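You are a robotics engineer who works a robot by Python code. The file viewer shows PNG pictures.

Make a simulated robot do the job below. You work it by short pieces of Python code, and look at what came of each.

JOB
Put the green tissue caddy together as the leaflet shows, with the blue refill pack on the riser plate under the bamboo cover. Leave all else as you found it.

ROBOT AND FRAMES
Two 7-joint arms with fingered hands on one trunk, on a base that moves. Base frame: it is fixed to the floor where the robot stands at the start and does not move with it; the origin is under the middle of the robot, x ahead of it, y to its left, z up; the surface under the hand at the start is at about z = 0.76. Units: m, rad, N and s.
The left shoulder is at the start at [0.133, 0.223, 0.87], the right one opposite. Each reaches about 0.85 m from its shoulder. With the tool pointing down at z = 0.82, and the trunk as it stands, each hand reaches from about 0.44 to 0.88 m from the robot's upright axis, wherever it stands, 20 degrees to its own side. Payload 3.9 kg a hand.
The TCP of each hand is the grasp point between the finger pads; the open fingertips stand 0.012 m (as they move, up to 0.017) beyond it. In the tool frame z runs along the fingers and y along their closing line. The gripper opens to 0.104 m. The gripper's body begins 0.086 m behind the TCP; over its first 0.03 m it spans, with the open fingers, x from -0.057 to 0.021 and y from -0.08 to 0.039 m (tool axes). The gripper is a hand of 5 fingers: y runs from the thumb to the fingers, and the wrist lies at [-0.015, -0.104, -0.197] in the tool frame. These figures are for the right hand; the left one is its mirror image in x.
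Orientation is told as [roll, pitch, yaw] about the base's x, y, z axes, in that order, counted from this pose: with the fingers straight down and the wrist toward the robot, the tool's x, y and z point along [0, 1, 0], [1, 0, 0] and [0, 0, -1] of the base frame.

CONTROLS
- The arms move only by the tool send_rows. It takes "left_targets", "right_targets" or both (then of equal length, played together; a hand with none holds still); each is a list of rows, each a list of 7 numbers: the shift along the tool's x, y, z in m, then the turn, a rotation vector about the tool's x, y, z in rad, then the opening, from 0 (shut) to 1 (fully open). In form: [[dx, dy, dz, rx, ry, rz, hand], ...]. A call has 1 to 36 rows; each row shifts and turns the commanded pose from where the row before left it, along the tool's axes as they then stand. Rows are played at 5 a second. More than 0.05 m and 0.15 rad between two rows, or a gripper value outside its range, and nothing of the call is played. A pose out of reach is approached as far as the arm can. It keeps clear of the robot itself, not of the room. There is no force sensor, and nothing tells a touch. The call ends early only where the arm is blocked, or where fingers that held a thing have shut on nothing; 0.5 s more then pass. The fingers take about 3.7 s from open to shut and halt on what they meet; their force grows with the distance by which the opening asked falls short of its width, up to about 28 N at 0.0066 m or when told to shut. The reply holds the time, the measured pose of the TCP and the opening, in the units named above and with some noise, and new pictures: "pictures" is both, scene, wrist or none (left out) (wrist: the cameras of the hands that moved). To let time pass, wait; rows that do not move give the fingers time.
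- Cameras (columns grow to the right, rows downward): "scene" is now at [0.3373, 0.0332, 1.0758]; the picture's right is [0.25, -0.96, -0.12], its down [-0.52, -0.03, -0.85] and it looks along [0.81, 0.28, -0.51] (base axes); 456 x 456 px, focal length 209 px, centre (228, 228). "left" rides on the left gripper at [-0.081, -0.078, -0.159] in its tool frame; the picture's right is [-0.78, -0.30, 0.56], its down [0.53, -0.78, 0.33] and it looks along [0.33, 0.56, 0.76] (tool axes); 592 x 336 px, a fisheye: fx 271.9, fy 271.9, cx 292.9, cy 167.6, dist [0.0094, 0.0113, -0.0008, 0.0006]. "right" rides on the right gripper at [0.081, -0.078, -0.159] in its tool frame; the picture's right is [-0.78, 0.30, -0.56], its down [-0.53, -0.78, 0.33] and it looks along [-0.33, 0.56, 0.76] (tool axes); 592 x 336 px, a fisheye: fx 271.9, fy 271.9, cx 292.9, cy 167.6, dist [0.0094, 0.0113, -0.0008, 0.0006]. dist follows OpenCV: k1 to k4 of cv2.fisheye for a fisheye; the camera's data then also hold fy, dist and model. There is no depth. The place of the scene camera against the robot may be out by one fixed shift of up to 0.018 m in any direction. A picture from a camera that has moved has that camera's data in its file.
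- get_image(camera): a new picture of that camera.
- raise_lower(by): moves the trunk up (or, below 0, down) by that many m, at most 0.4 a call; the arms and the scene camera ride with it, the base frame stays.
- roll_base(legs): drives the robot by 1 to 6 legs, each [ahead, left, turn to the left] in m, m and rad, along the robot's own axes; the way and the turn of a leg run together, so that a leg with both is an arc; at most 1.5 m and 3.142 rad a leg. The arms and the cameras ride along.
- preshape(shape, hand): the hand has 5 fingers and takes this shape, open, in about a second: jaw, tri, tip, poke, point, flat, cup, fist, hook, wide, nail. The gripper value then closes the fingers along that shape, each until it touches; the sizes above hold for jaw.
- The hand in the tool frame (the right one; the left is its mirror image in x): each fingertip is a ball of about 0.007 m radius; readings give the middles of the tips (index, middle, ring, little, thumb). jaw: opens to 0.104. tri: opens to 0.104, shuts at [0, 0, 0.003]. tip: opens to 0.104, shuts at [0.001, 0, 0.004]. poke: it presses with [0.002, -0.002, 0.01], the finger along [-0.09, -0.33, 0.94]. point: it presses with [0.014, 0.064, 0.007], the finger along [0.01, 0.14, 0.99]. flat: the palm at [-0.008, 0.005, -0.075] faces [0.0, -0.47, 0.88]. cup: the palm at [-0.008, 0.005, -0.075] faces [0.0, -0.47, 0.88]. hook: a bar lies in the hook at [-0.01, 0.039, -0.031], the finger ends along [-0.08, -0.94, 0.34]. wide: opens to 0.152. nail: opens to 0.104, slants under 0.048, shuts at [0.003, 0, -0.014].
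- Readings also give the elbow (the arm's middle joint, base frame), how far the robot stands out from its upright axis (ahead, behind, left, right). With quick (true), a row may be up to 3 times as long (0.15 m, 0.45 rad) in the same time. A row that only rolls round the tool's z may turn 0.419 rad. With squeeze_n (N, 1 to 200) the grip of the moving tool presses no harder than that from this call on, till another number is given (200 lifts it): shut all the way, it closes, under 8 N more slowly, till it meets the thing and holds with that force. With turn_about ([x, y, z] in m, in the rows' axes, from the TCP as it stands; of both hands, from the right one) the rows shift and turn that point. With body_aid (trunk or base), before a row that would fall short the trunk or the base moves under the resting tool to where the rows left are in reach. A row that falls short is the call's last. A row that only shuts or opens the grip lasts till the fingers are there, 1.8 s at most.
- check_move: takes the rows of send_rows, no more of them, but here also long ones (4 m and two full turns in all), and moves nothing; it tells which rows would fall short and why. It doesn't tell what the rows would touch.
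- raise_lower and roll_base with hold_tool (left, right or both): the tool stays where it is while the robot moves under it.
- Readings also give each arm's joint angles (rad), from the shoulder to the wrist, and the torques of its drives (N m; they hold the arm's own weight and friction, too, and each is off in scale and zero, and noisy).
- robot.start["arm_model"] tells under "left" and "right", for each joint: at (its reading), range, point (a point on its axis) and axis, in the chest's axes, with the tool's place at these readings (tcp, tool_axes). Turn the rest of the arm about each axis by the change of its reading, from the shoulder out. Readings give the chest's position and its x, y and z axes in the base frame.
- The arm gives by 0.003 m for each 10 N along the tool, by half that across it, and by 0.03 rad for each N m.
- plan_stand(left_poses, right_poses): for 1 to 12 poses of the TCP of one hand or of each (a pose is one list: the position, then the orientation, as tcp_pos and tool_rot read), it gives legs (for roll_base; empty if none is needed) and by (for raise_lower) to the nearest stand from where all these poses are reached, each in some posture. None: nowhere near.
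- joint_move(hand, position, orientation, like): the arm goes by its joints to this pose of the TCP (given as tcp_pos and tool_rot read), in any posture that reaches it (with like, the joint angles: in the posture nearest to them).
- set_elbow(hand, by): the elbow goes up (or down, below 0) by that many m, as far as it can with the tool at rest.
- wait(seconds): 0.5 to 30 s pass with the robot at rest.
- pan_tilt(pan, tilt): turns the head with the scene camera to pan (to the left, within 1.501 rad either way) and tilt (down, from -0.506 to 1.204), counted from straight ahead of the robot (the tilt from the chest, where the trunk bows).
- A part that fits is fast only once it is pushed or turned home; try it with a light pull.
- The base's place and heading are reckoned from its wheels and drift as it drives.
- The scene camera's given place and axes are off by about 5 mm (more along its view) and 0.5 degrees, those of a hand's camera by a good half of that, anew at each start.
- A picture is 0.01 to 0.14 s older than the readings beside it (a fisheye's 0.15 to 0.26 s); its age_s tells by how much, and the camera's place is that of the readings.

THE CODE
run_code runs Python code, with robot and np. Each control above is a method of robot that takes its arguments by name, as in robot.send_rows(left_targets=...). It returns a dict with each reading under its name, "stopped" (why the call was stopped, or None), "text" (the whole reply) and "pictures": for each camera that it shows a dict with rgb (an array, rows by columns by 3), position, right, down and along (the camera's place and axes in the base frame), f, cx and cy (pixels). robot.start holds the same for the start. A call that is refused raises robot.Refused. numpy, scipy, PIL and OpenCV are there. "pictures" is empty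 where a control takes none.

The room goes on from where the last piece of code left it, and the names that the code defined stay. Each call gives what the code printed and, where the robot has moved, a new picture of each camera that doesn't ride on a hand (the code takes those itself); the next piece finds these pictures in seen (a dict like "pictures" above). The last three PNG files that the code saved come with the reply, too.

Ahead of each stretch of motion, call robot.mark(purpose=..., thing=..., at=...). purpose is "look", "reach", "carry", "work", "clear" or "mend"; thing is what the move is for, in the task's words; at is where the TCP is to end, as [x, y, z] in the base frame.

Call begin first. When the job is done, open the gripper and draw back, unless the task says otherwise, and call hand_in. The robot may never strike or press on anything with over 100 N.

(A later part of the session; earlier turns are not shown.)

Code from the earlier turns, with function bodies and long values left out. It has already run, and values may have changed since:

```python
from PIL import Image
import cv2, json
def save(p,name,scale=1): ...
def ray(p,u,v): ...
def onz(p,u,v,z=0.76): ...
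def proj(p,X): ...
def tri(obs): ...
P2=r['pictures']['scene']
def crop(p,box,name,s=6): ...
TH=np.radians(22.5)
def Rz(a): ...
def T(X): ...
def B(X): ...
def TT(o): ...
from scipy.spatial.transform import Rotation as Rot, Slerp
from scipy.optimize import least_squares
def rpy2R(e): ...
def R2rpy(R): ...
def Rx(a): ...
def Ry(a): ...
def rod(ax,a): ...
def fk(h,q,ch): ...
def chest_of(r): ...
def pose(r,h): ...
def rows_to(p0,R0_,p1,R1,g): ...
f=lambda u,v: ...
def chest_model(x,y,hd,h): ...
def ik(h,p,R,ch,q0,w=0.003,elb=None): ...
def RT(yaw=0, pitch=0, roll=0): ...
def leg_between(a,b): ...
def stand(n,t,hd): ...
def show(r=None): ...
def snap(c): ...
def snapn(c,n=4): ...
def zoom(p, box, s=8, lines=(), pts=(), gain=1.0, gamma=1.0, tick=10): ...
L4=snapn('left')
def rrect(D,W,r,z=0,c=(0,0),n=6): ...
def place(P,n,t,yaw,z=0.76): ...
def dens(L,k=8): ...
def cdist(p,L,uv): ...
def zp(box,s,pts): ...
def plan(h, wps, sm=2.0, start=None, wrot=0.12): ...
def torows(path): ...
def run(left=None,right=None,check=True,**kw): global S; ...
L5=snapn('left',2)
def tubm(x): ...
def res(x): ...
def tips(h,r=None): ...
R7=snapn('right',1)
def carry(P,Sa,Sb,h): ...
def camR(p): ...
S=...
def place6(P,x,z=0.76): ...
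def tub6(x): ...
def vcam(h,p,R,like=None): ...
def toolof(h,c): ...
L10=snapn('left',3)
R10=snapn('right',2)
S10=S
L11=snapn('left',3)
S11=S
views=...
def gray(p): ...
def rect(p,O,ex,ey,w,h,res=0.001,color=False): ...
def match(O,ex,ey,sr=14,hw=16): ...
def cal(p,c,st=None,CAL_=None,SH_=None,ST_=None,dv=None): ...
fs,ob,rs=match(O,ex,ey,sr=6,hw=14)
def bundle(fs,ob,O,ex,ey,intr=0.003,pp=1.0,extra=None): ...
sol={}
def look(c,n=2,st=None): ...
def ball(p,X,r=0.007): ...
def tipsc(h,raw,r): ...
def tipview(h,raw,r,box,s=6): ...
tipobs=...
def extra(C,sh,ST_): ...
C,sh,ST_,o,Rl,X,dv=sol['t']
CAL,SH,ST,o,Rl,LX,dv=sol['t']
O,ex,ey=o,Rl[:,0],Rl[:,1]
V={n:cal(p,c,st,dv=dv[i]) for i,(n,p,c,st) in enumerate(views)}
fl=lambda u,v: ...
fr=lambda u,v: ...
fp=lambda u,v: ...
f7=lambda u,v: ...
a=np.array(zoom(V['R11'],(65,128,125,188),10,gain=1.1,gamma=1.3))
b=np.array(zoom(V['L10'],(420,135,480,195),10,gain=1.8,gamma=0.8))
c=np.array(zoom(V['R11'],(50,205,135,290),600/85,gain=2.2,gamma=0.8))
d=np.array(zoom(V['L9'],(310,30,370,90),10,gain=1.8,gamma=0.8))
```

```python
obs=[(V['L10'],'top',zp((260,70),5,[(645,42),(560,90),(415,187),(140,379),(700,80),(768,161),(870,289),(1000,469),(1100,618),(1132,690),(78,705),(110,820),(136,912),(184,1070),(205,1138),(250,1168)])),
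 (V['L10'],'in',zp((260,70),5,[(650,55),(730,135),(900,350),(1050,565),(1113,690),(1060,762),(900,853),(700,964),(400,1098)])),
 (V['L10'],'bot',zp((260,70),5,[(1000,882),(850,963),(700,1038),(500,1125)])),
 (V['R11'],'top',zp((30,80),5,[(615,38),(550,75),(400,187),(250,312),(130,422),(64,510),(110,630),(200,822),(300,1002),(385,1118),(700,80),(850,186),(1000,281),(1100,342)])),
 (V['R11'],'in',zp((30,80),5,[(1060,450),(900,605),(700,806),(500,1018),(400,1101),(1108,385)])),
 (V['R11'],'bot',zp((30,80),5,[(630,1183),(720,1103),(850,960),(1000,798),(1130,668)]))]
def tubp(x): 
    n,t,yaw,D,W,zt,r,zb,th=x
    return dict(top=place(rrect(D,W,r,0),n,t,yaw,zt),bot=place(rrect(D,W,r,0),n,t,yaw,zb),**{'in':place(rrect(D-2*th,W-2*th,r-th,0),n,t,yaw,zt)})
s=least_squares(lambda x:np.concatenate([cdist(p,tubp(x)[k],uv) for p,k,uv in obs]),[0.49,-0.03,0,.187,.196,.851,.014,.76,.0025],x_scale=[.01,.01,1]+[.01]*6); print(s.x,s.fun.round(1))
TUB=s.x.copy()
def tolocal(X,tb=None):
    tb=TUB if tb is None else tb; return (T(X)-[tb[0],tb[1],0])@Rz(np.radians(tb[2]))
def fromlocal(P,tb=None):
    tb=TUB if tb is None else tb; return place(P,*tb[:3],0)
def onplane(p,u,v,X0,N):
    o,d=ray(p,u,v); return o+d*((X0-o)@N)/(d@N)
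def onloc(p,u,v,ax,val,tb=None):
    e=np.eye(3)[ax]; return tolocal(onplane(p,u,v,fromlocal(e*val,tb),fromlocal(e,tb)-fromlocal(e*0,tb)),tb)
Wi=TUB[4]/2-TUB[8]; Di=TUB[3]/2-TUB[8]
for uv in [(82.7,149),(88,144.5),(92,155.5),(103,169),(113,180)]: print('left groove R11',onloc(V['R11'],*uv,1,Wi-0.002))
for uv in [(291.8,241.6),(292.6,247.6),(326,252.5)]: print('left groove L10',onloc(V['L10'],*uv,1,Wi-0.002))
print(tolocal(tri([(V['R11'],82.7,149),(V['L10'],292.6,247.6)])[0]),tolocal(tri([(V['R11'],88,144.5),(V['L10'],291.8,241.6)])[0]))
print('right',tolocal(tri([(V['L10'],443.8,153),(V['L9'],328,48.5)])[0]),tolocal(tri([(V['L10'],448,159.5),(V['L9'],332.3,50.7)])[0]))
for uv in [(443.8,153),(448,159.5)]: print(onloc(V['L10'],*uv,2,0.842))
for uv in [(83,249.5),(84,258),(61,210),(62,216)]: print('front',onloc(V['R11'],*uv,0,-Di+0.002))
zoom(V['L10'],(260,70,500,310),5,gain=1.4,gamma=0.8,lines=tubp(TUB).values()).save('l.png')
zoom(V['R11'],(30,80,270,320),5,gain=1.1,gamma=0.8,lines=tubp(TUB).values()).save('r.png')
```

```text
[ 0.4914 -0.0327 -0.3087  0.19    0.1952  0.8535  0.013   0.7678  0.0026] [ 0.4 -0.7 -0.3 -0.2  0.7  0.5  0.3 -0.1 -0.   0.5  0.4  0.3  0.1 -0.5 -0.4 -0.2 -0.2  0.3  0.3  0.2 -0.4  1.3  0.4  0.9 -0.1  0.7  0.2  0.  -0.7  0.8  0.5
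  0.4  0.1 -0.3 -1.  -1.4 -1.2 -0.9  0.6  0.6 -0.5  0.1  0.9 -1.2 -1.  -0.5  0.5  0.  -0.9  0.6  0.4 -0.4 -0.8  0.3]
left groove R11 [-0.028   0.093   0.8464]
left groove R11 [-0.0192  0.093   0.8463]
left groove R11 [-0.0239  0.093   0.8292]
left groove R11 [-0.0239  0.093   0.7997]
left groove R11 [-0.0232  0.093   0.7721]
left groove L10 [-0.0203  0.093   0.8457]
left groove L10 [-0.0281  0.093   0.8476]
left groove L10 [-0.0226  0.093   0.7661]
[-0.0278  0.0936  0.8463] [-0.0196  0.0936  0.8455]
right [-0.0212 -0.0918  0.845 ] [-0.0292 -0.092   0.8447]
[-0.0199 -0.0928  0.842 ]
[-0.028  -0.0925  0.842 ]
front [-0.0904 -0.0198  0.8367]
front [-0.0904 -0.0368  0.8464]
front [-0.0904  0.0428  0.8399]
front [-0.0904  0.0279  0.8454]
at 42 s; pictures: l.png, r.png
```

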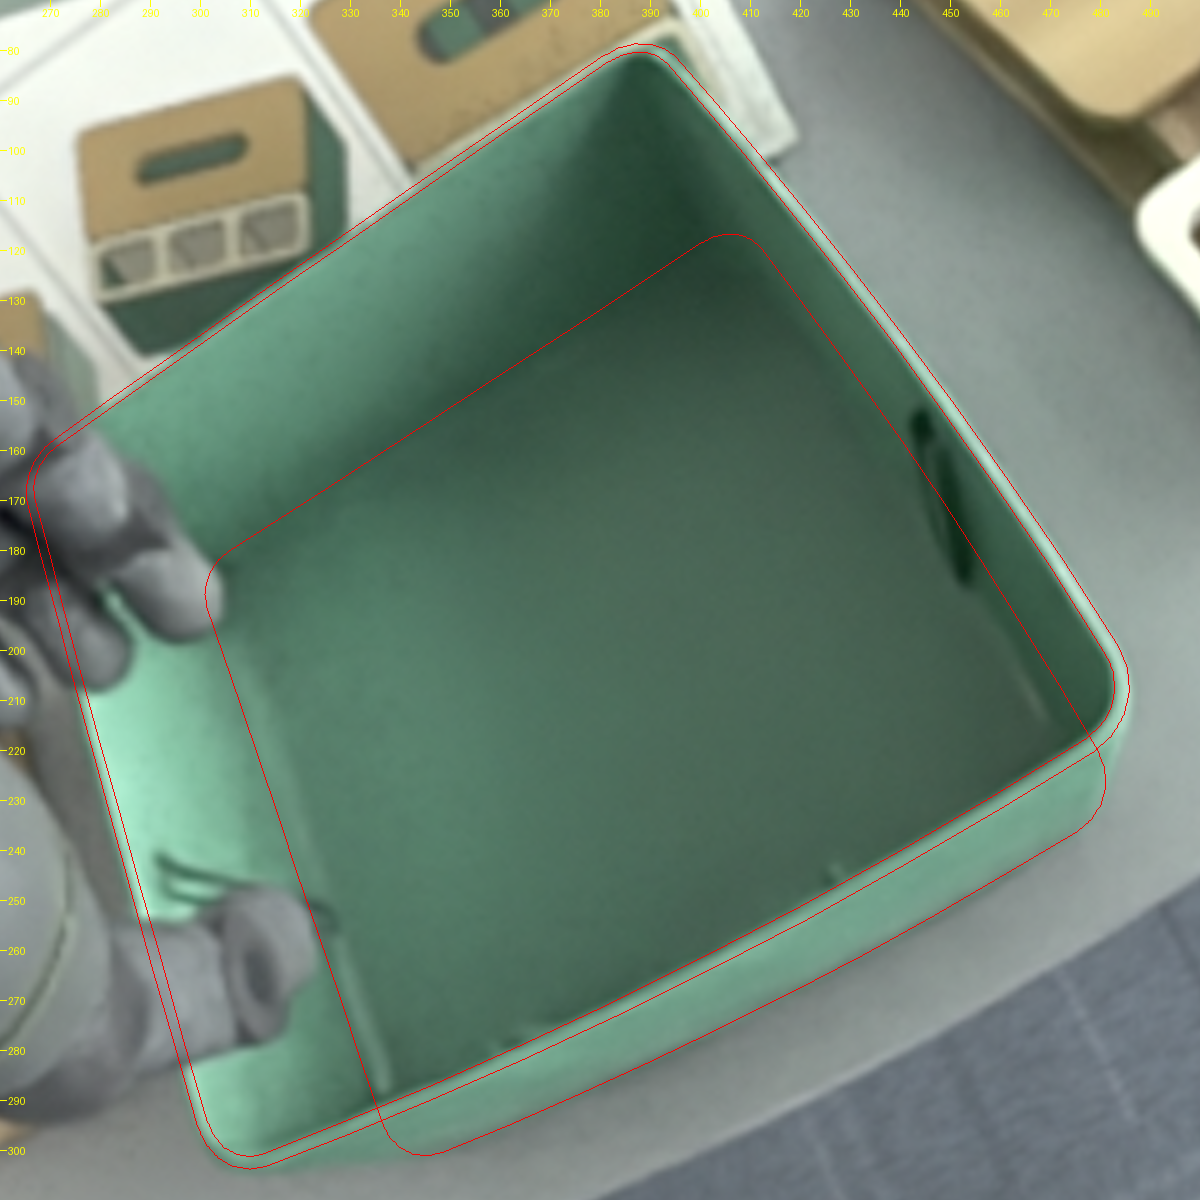

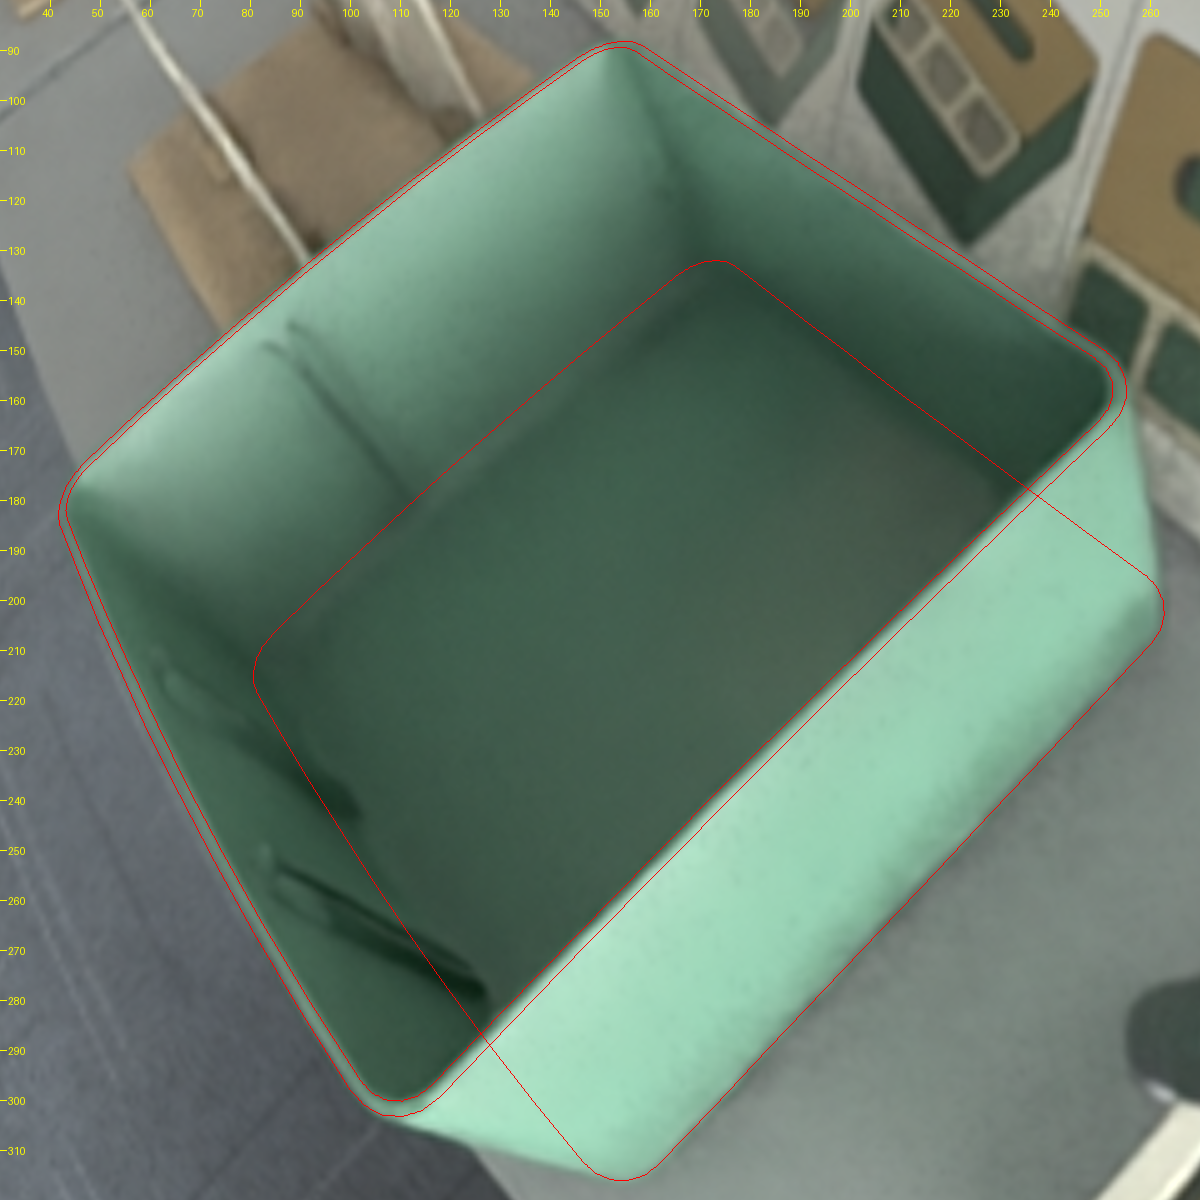

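```python
g=B([0.5615,0.2565,0.836])
robot.mark(purpose='reach',thing='long divider',at=g.tolist())
run(left=plan('left',[(g+[0,0,0.035],RT(),0.34,0.018),(g,RT(),0.2,0.015),(None,None,0.0,1),(None,None,0.0,1,2)],sm=1.5),squeeze_n=18)
print(S['left_fingertips'])
V['L12']=look('left',2);V['R12']=look('right',1);S12=S
def plate(w,h): return np.array([[0,w/2,0],[0,-w/2,0],[0,-w/2,h],[0,w/2,h],[0,w/2,0]])
LD0=place(plate(0.189,0.085),0.562,0.2575,0,0.769)
zoom(V['L12'],(200,100,480,336),4,lines=[LD0],gain=1.2).save('l.png')
zoom(V['R12'],(40,10,150,130),7,lines=[LD0],gain=1.1).save('r.png')
```

```text
t 45.4 stopped None
left tcp(T) [0.5619 0.2548 0.8357] rpy(T) [ 0.06  0.11 -0.38] w 0.001 q [1.112, 0.581, -1.204, 1.126, 0.815, -0.918, 0.621] elb [0.1839 0.4007 1.0713]
right tcp(T) [ 0.5436 -0.1976  0.874 ] rpy(T) [35.07  0.17 19.9 ] w 0.0817 q [1.002, 0.461, -0.632, 0.763, 1.518, -1.119, -0.276] elb [ 0.186  -0.349   1.0445]
base [-0.091   0.0087] 0.36 trunk [-0.312, 0.08] out [0.716, 0.359, 0.463, 0.434]
[[-0.0058, 0.0048, 0.0025], [0.0112, 0.0056, 0.0039], [0.0279, 0.0049, 0.0001], [0.0429, 0.0048, -0.0117], [-0.0003, -0.0066, 0.0021]]
at 45 s; pictures: scene, l.png, r.png
```

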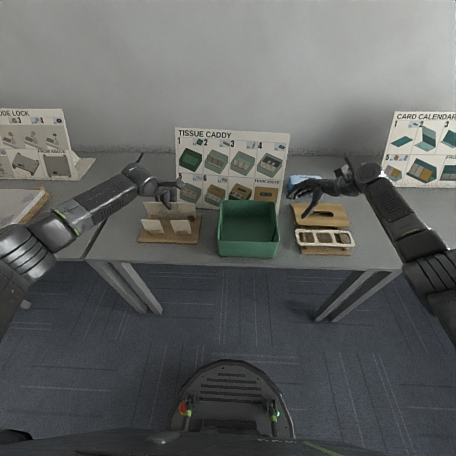

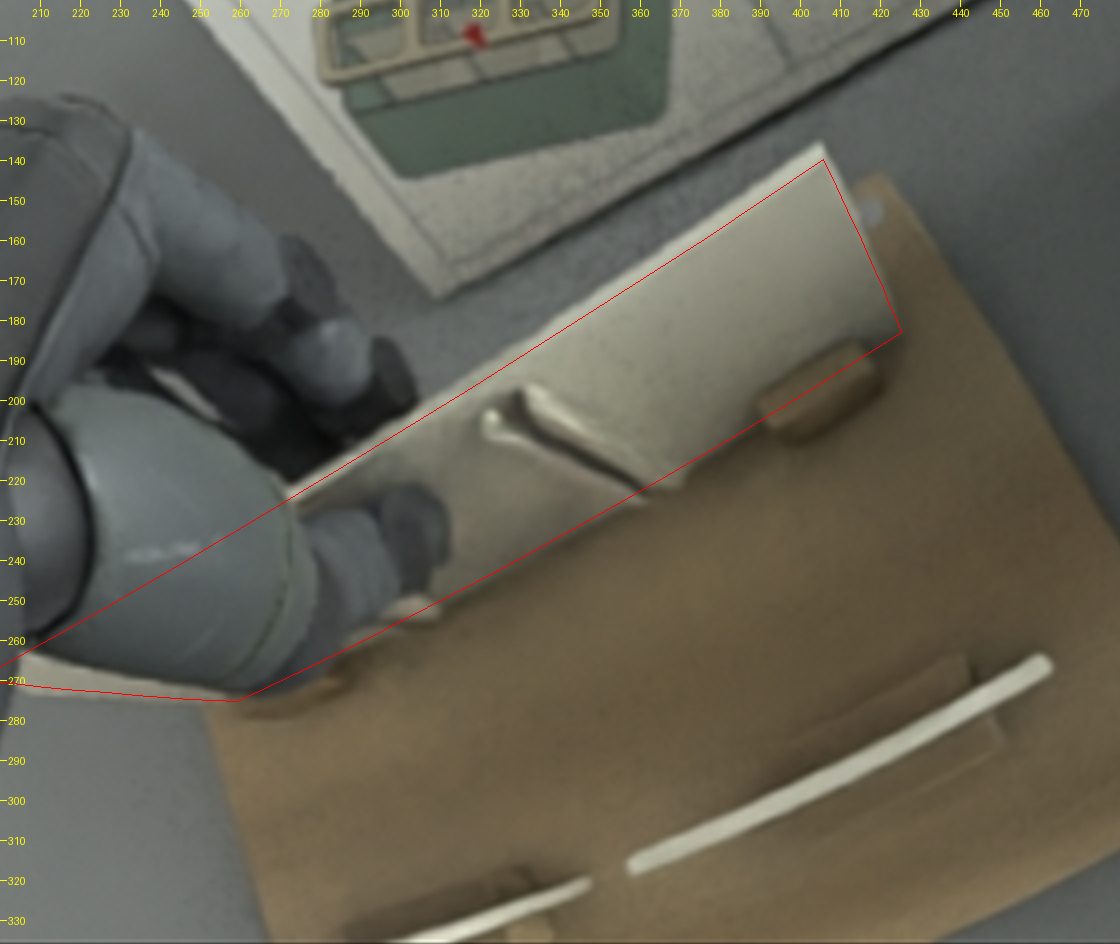

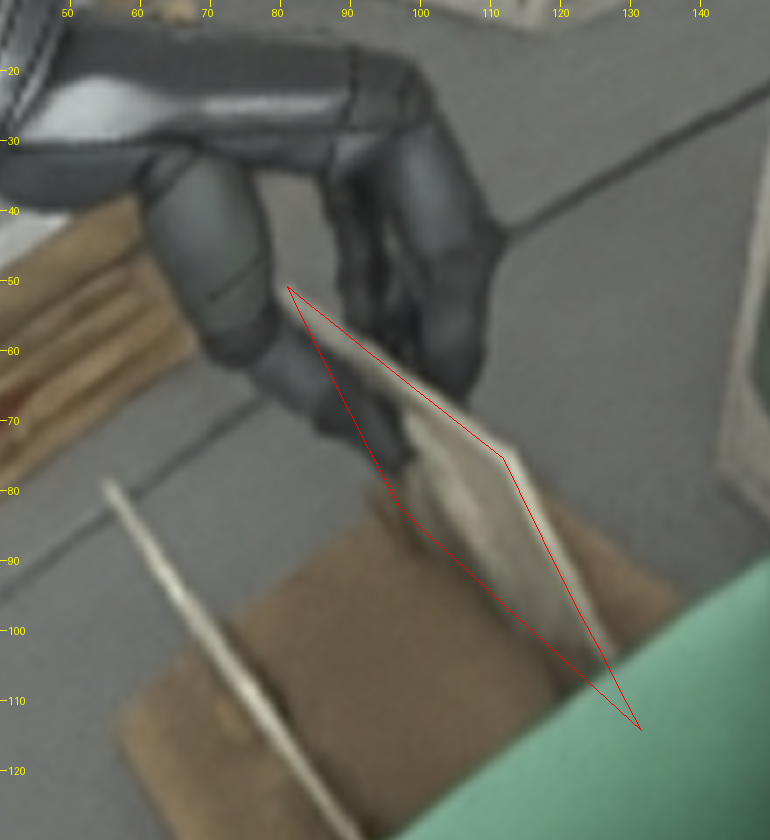

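```python
GN=-0.0238
tg=fromlocal([GN,-0.002,0.936])
robot.mark(purpose='carry',thing='long divider',at=(tg-[0,0,0.105]).tolist())
p,R=pose(S,'left')
run(left=plan('left',[(p+[0,0,0.025],RT(),0,0.012),(p+[0,0,0.115],RT(),0,0.03),(tg+B([0.01,0.04,0.012]),RT(-0.3),0,0.035),(tg,RT(-0.3),0,0.02)]))
print(S['left_fingertips'])
V['L13']=look('left',3);V['R13']=look('right',3);S13=S
LD=carry(LD0,S12,S13,'left')
zoom(V['L13'],(190,50,480,336),4,lines=[LD]+list(tubp(TUB).values()),gain=1.2).save('l.png')
zoom(V['R13'],(0,60,270,320),4,lines=[LD]+list(tubp(TUB).values()),gain=1.1).save('r.png')
```

```text
t 49.9 stopped None
left tcp(T) [ 0.469  -0.0355  0.9363] rpy(T) [ 0.17  0.11 -0.15] w 0.0002 q [1.274, 0.136, -1.312, 1.417, 0.616, -1.482, 1.192] elb [0.2402 0.2572 1.0974]
right tcp(T) [ 0.5439 -0.1991  0.8744] rpy(T) [35.12  0.23 19.96] w 0.0817 q [1.014, 0.475, -0.677, 0.766, 1.557, -1.103, -0.271] elb [ 0.1833 -0.3528  1.0452]
base [-0.091   0.0087] 0.36 trunk [-0.312, 0.08] out [0.716, 0.36, 0.316, 0.439]
[[-0.0065, 0.0068, 0.005], [0.0108, 0.0046, 0.0035], [0.028, 0.0043, 0.0002], [0.0417, 0.0027, -0.0134], [-0.0011, -0.0059, 0.0016]]
at 50 s; pictures: scene, l.png, r.png
```

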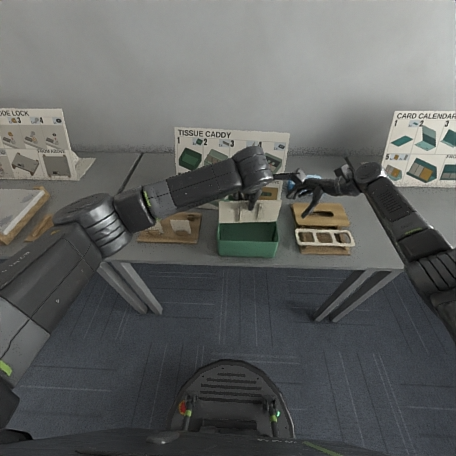

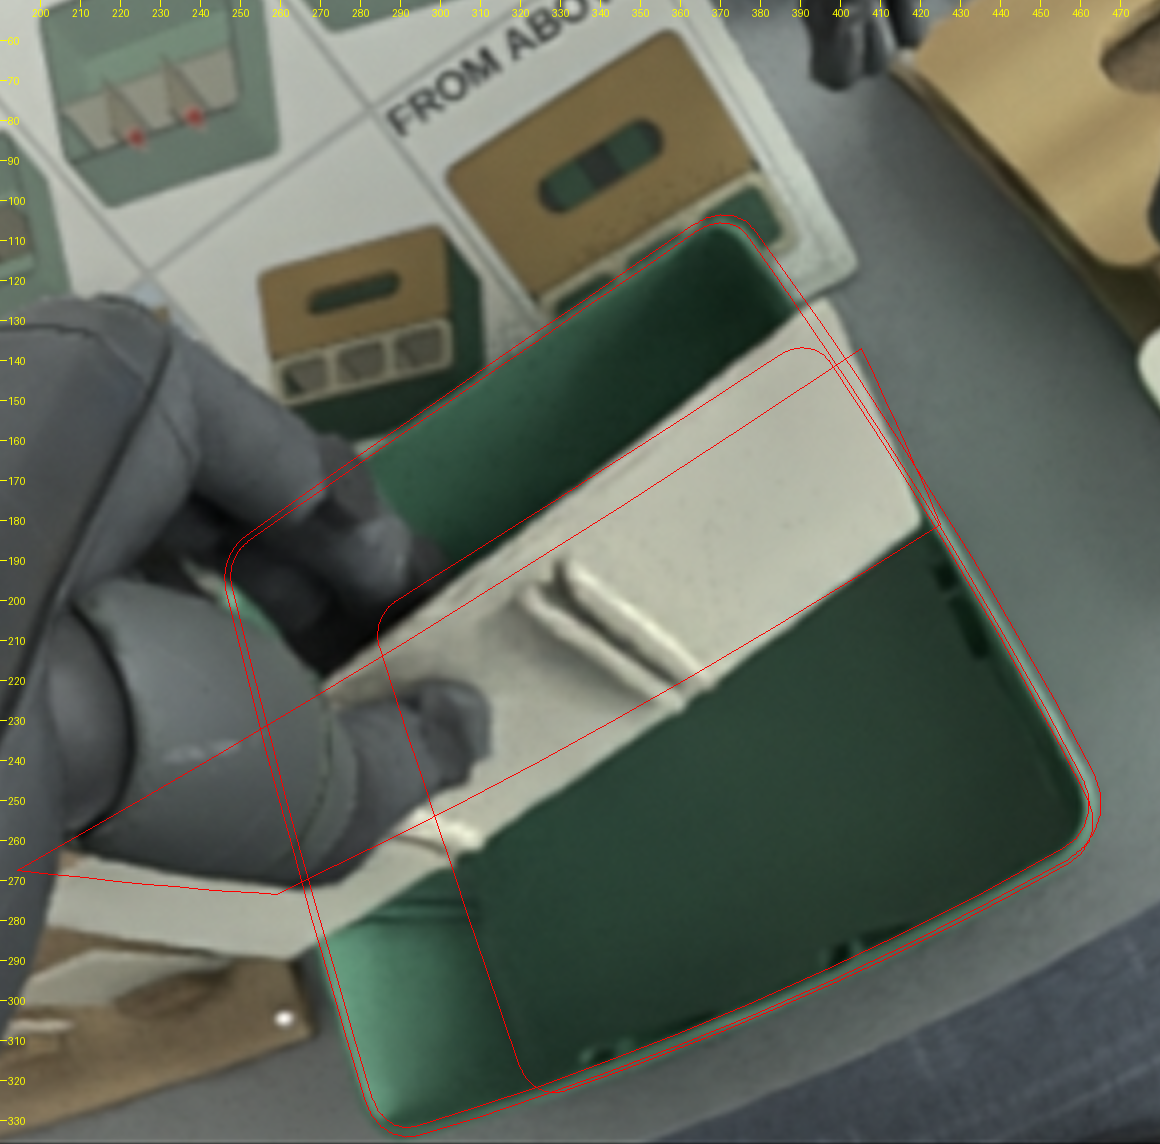

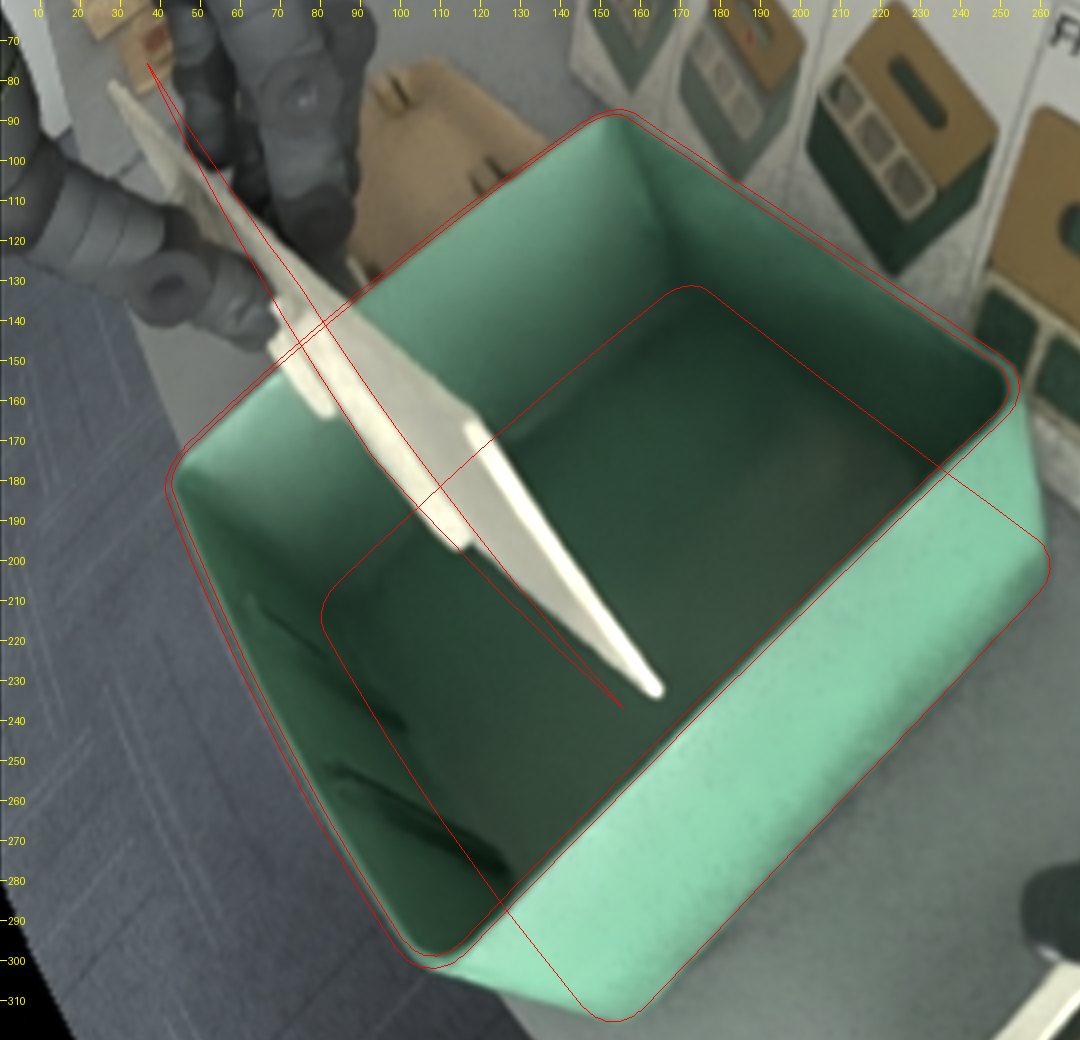

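```python
from scipy.ndimage import map_coordinates
def snapedge(p,L,rng=2.5,step=6,minc=4,keep=None):
    Q=proj(p,dens(L,40)); sl=np.r_[0,np.cumsum(np.linalg.norm(np.diff(Q,axis=0),axis=1))]
    out=[]; a=p['img']; H,W=a.shape[:2]; os_=np.arange(-rng-1,rng+1.01,0.125)
    for s_ in np.arange(step/2,sl[-1],step):
        f=lambda s:np.array([np.interp(s,sl,Q[:,0]),np.interp(s,sl,Q[:,1])])
        c=f(s_); t=f(s_+.5)-f(s_-.5); t/=np.linalg.norm(t); n=np.array([-t[1],t[0]])
        if not(4<c[0]<W-4 and 4<c[1]<H-4) or (keep and not keep(*c)): continue
        P=c+os_[:,None]*n
        pr=np.stack([map_coordinates(a[...,k],[P[:,1]-.5,P[:,0]-.5],order=1) for k in range(3)],1)
        g=np.linalg.norm(pr[16:]-pr[:-16],axis=1); j=g.argmax()
        if j in(0,len(g)-1) or g[j]<minc: continue
        w=np.clip(g-0.8*g[j],0,None); w[np.abs(np.arange(len(g))-j)>8]=0
        out.append(c+n*(w@os_[8:-8])/w.sum())
    return np.array(out).reshape(-1,2)
def nudge(p,dv):
    q=dict(p); q['position']=p['position']+dv[:3]; q['right'],q['down'],q['along']=(Rot.from_rotvec(dv[3:6]).as_matrix()@camR(p)).T; return q
def box_edges(w,h,th):
    E={}
    for f,x in (('f',-th/2),('b',th/2)):
        E[f+'B']=np.array([[x,w/2,0],[x,-w/2,0]]);E[f+'T']=np.array([[x,w/2,h],[x,-w/2,h]]);E[f+'L']=np.array([[x,w/2,0],[x,w/2,h]]);E[f+'R']=np.array([[x,-w/2,0],[x,-w/2,h]])
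    for k,y,z in (('BR',-w/2,0),('TR',-w/2,h),('BL',w/2,0),('TL',w/2,h)): E[k]=np.array([[-th,y,z],[th,y,z]])
    return E
def loc6(P,x,tb=None): return fromlocal(np.array(P)@Rot.from_euler('xyz',x[3:6],degrees=True).as_matrix().T+x[:3],tb)
def ldm(x,w=0.189,h=0.085,th=0.003): return {k:loc6(v,x) for k,v in box_edges(w,h,th).items()}
pl,pr=V['L13'],V['R13']
ob0=[(pl,'fB',zp((190,50),4,[(905,537),(800,617),(600,763),(380,903)])),(pl,'fL',zp((190,50),4,[(80,931),(270,958)])),(pl,'bT',zp((190,50),4,[(780,320),(620,452),(380,643)])),(pl,'fR',zp((190,50),4,[(862,372),(915,497)])),
     (pr,'bT',zp((0,60),4,[(135,98),(250,206),(440,381)])),(pr,'bR',zp((0,60),4,[(510,460),(640,652)])),(pr,'fB',zp((0,60),4,[(500,570),(600,658)])),(pr,'BR',zp((0,60),4,[(660,697)])),(pr,'TR',zp((0,60),4,[(471,421)]))]
s=least_squares(lambda x:np.concatenate([cdist(p,ldm(x)[k],uv) for p,k,uv in ob0]),[GN,0,0.87,0,0,5],x_scale=[.01]*3+[1]*3); print(s.x,s.fun.round(1))
x0=s.x; E=ldm(x0); TM=tubp(TUB)
def sub(L,a,b): return np.array([L[0]+(L[1]-L[0])*a,L[0]+(L[1]-L[0])*b])
ob1=[(0,'fB',snapedge(pl,E['fB'],keep=lambda u,v:not(298<u<316 or 352<u<375))),(0,'fL',snapedge(pl,sub(E['fL'],.03,.75))),(0,'bT',snapedge(pl,E['bT'],keep=lambda u,v:275<u<385)),(0,'fR',snapedge(pl,sub(E['fR'],.03,.95),1.5)),
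     (1,'bT',snapedge(pr,sub(E['bT'],.2,.98))),(1,'bR',snapedge(pr,sub(E['bR'],.05,.95))),(1,'fB',snapedge(pr,sub(E['fB'],.75,.95))),(1,'BR',ob0[7][2]),(1,'TR',ob0[8][2])]
ot=[(0,'top',snapedge(pl,TM['top'],1.5,keep=lambda u,v:(v>285 and u<285) or (v<160 and 285<u<325) )),(0,'in',snapedge(pl,TM['in'],1.2,keep=lambda u,v:(v>185 and u>310))),
    (1,'top',snapedge(pr,TM['top'],2,keep=lambda u,v:(v<132 and u>95) or (v<180 and u<65) or (u<100 and v>190))),(1,'in',snapedge(pr,TM['in'],2,keep=lambda u,v:v>168 and u>115))]
def jf(z,parts=False):
    cams=[nudge(pl,z[7:13]),nudge(pr,z[13:19])]; tb=TUB.copy(); tb[[3,4,8]]+=z[19:22]; E=ldm(z[:6],z[6]); TM=tubp(tb)
    r=[cdist(cams[i],E[k],uv) for i,k,uv in ob1]+[cdist(cams[i],TM[k],uv) for i,k,uv in ot]
    if parts: print([(k,len(e),e.mean().round(2),e.std().round(2)) for (i,k,uv),e in zip(ob1+ot,r)])
    return np.concatenate(r+[z[7:19]/np.tile([.0007]*3+[.0015]*3,2)*.8,z[19:22]/.001*.8])
s=least_squares(jf,np.r_[x0,.189,np.zeros(15)],x_scale=np.r_[[.01]*3,[1]*3,.01,[.01]*15],loss='soft_l1',f_scale=0.5); print(s.x); jf(s.x,True)
xl=s.x[:6].copy(); LW=s.x[6]; E=ldm(xl,LW); print('corners',tolocal(loc6(plate(LW,.085),xl)))
zoom(nudge(pl,s.x[7:13]),(190,90,480,336),4,lines=list(E.values())+[TM['in']],gain=1.2).save('l.png')
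zoom(nudge(pr,s.x[13:19]),(0,60,270,320),4,lines=list(E.values())+[TM['in']],gain=1.1).save('r.png')
```

```text
[-0.0276  0.0007  0.8673  2.2729  4.7363  8.079 ] [ 0.7  0.3  0.2 -0.8 -0.9 -0.1 -1.3 -0.7  0.  -0.4 -0.7 -0.1 -0.5  1.3 -0.5  0.8 -0.1  0.4  1.6  0.1]
[-0.0276  0.0005  0.8695  2.548   4.3313  7.8535  0.1877  0.0005 -0.0003 -0.0003  0.0001 -0.001   0.     -0.0003  0.0004  0.0016 -0.0001  0.0024 -0.0009
 -0.0005 -0.0006 -0.0002]
[('fB', 25, np.float64(0.18), np.float64(0.23)), ('fL', 8, np.float64(0.01), np.float64(0.26)), ('bT', 24, np.float64(-0.12), np.float64(0.18)), ('fR', 8, np.float64(-0.07), np.float64(0.16)), ('bT', 16, np.float64(0.15), np.float64(0.26)), ('bR', 12, np.float64(0.18), np.float64(0.22)), ('fB', 6, np.float64(-0.37), np.float64(0.17)), ('BR', 1, np.float64(1.46), np.float64(0.0)), ('TR', 1, np.float64(-0.48), np.float64(0.0)), ('top', 15, np.float64(-0.07), np.float64(0.4)), ('in', 29, np.float64(-0.02), np.float64(0.24)), ('top', 44, np.float64(0.14), np.float64(0.82)), ('in', 11, np.float64(0.04), np.float64(0.13))]
corners [[-0.0401  0.0934  0.8737]
 [-0.0151 -0.0924  0.8653]
 [-0.0083 -0.0953  0.95  ]
 [-0.0333  0.0905  0.9583]
 [-0.0401  0.0934  0.8737]]
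at 50 s; pictures: l.png, r.png
```

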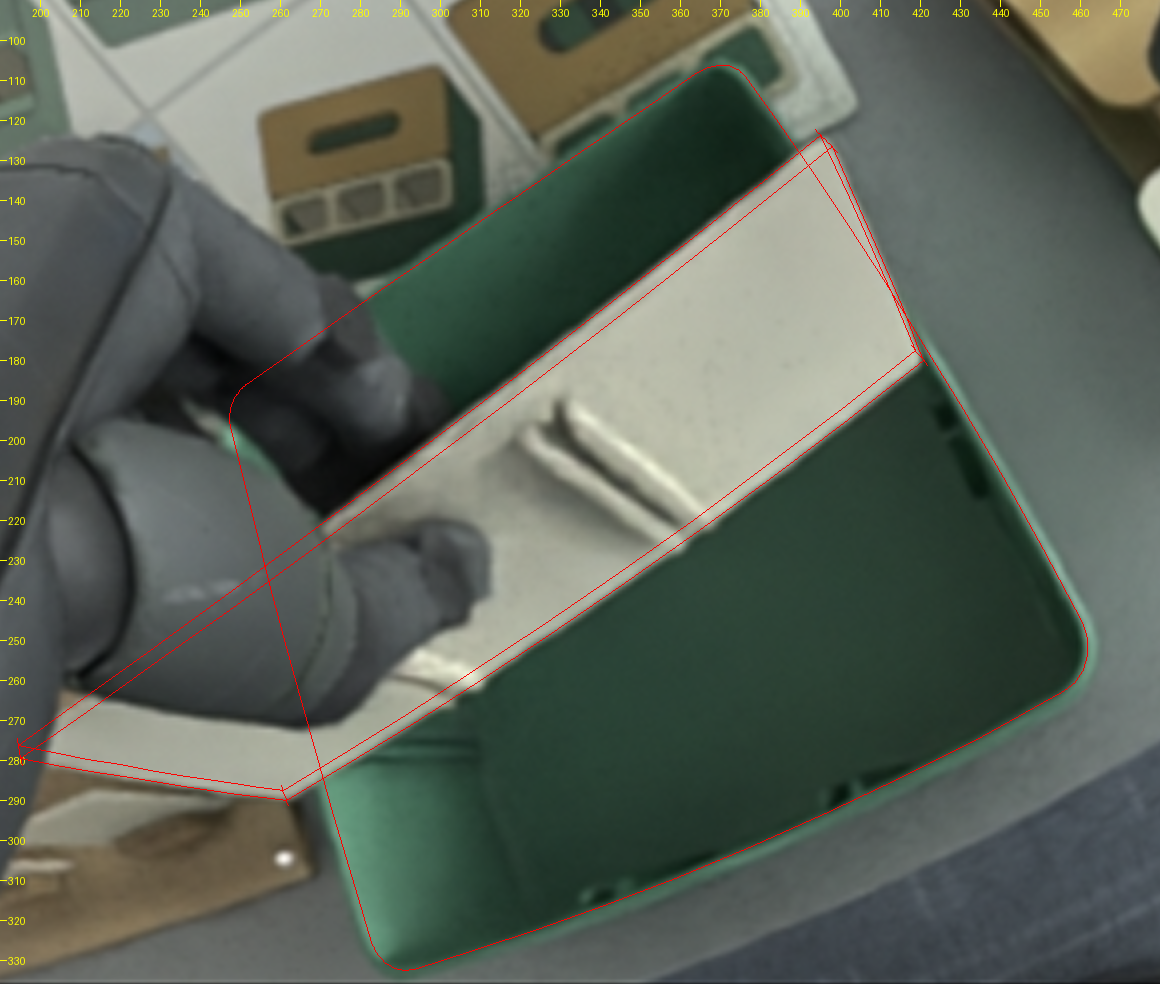

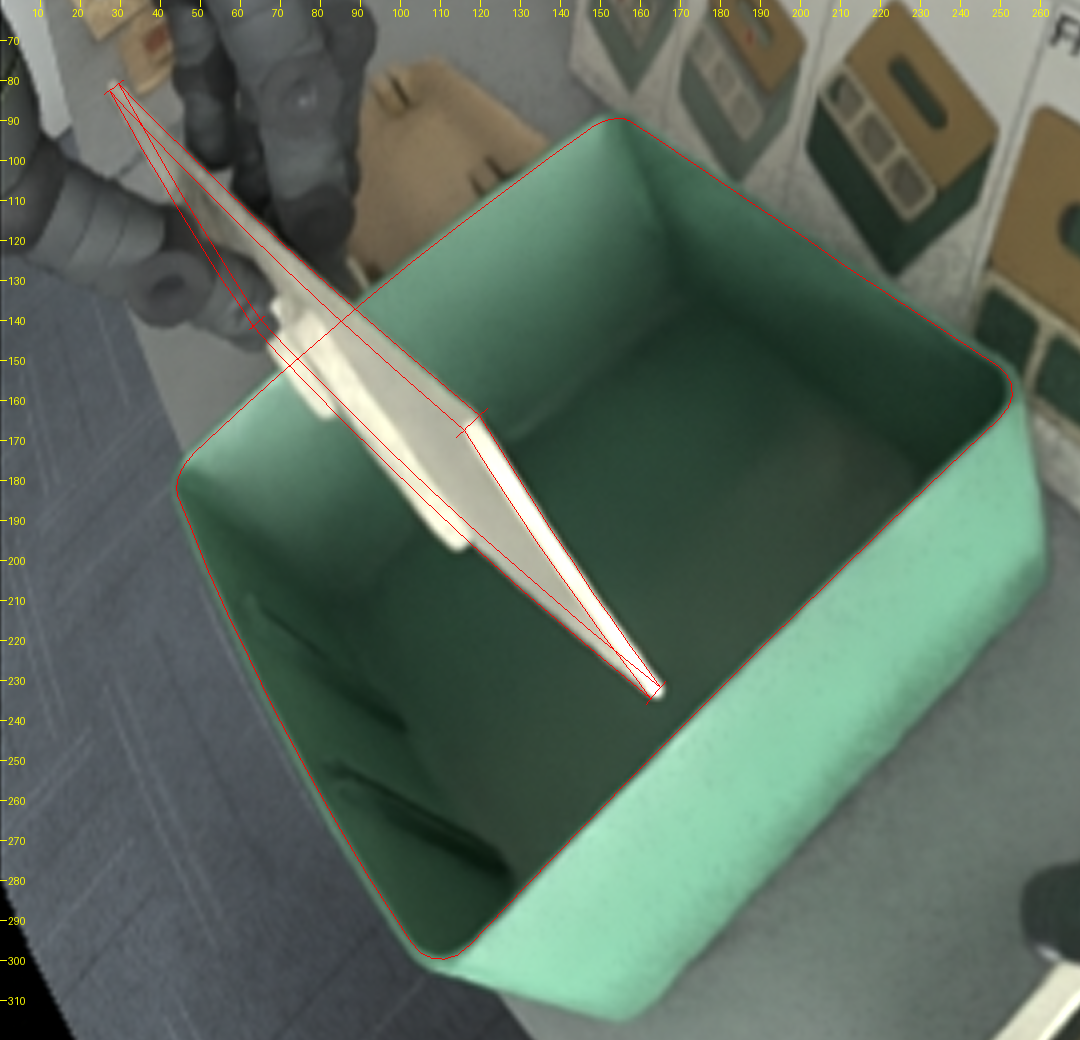

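```python
def objT(x,tb=None):
    tb=TUB if tb is None else tb
    return fromlocal(np.array(x[:3]),tb), Rz(TH+np.radians(tb[2]))@Rot.from_euler('xyz',x[3:6],degrees=True).as_matrix()
def tool_for(h,xa,xb,r=None):
    p,R=pose(r or S,h); pa,Ra=objT(xa); pb,Rb=objT(xb); dR=Rb@Ra.T; return pb+dR@(p-pa),dR@R
xt=np.array([GN,0.0,0.858,0.7,0,0])
run(left=plan('left',[(*tool_for('left',xl,xt),0,0.006)],wrot=0.05))
def fitLD(pl,pr,x0,vis=None,rng=2.5):
    z=np.r_[x0,np.zeros(12),0,0,0]
    for it in range(2):
        tb=TUB.copy(); tb[:3]+=z[18:21]
        E=ldm(z[:6],LW); TM=tubp(tb); a,b=nudge(pl,z[6:12]),nudge(pr,z[12:18]); rg=rng if it==0 else 1.5
        ob1=[(0,'fB',snapedge(a,E['fB'],rg,keep=lambda u,v:not(298<u<316 or 352<u<375))),(0,'fL',snapedge(a,sub(E['fL'],.03,.75),rg)),(0,'bT',snapedge(a,E['bT'],rg,keep=lambda u,v:275<u<385)),(0,'fR',snapedge(a,sub(E['fR'],.03,.95),1.5)),
         (1,'bT',snapedge(b,sub(E['bT'],.2,.98),rg)),(1,'bR',snapedge(b,sub(E['bR'],.05,.95),rg)),(1,'BR',snapedge(b,sub(E['BR'],.4,.6),3,step=.5))]
        ot=[(0,'top',snapedge(a,TM['top'],1.5,keep=lambda u,v:(v>290 and u<285) or (v<160 and 285<u<325) )),(0,'in',snapedge(a,TM['in'],1.5,keep=lambda u,v:(v>185 and u>310))),
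         (1,'top',snapedge(b,TM['top'],2,keep=lambda u,v:(v<132 and u>95) or (v<180 and u<65))),(1,'in',snapedge(b,TM['in'],2,keep=lambda u,v:v>168 and u>115 and not 145<u<175))]
        ob1=[o for o in ob1 if len(o[2])]; ot=[o for o in ot if len(o[2])]
        def jf(z,parts=False):
            cams=[nudge(pl,z[6:12]),nudge(pr,z[12:18])]; tb=TUB.copy(); tb[:3]+=z[18:21]; E=ldm(z[:6],LW); TM=tubp(tb)
            r=[cdist(cams[i],E[k],uv) for i,k,uv in ob1]+[cdist(cams[i],TM[k],uv) for i,k,uv in ot]
            if parts: print([(k,len(e),float(e.mean().round(2)),float(e.std().round(2))) for (i,k,uv),e in zip(ob1+ot,r)])
            return np.concatenate(r+[z[6:18]/np.tile([.0007]*3+[.0015]*3,2)*.8,z[18:21]/[.0002,.0002,.05]])
        z=least_squares(jf,z,x_scale=np.r_[[.01]*3,[1]*3,[.01]*14,1],loss='soft_l1',f_scale=0.5).x
    jf(z,True); print('pose',z[:6],'nudge',z[6:]); print('corners',tolocal(loc6(plate(LW,.085),z[:6]))[:4])
    return z[:6],nudge(pl,z[6:12]),nudge(pr,z[12:18])
TUB[[3,4,8]]+=s.x[19:22]
V['L14']=look('left',2);V['R14']=look('right',2);S14=S
xl,a,b=fitLD(V['L14'],V['R14'],xt)
gl=[(fromlocal([[GN,sg*0.093,0.853],[GN,sg*0.093,0.80]]),'cyan') for sg in (1,-1)]
zoom(a,(190,90,480,336),4,lines=list(ldm(xl,LW).values())+gl,gain=1.2).save('l.png')
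zoom(b,(0,60,270,320),4,lines=list(ldm(xl,LW).values())+gl,gain=1.1).save('r.png')
Image.fromarray(np.hstack([np.array(zoom(a,(245,255,305,315),10,gain=1.3,gamma=.8)),np.array(zoom(a,(390,155,450,215),10,gain=1.3,gamma=.8))])).save('s.png')
```

```text
t 51.5 stopped None
left tcp(T) [ 0.466  -0.0337  0.9261] rpy(T) [-1.15 -4.3  -7.72] w 0.0002 q [1.232, 0.208, -1.335, 1.51, 0.564, -1.353, 1.14] elb [0.2323 0.2791 1.0852]
right tcp(T) [ 0.5439 -0.1992  0.8744] rpy(T) [35.12  0.23 19.84] w 0.0817 q [1.014, 0.475, -0.677, 0.766, 1.557, -1.103, -0.272] elb [ 0.1833 -0.3528  1.0452]
base [-0.091   0.0087] 0.36 trunk [-0.312, 0.08] out [0.716, 0.36, 0.338, 0.439]
[('fB', 23, 0.14, 0.18), ('fL', 8, 0.03, 0.22), ('bT', 23, -0.07, 0.16), ('fR', 9, -0.05, 0.24), ('bT', 18, 0.13, 0.45), ('bR', 11, 0.44, 0.42), ('BR', 3, 0.21, 0.11), ('top', 13, -0.07, 0.33), ('in', 39, -0.01, 0.23), ('top', 28, -0.05, 0.45), ('in', 23, 0.01, 0.23)]
pose [-0.0245  0.0003  0.8588  1.3864  0.3352  0.3207] nudge [ 0.0012  0.0002  0.0001  0.0007 -0.0014 -0.0001 -0.0001  0.001   0.0011  0.0003  0.0021 -0.003  -0.     -0.      0.0107]
corners [[-0.025   0.0941  0.861 ]
 [-0.024  -0.0935  0.8565]
 [-0.0235 -0.0955  0.9415]
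 [-0.0245  0.0921  0.946 ]]
at 52 s; pictures: scene, l.png, r.png, s.png
```

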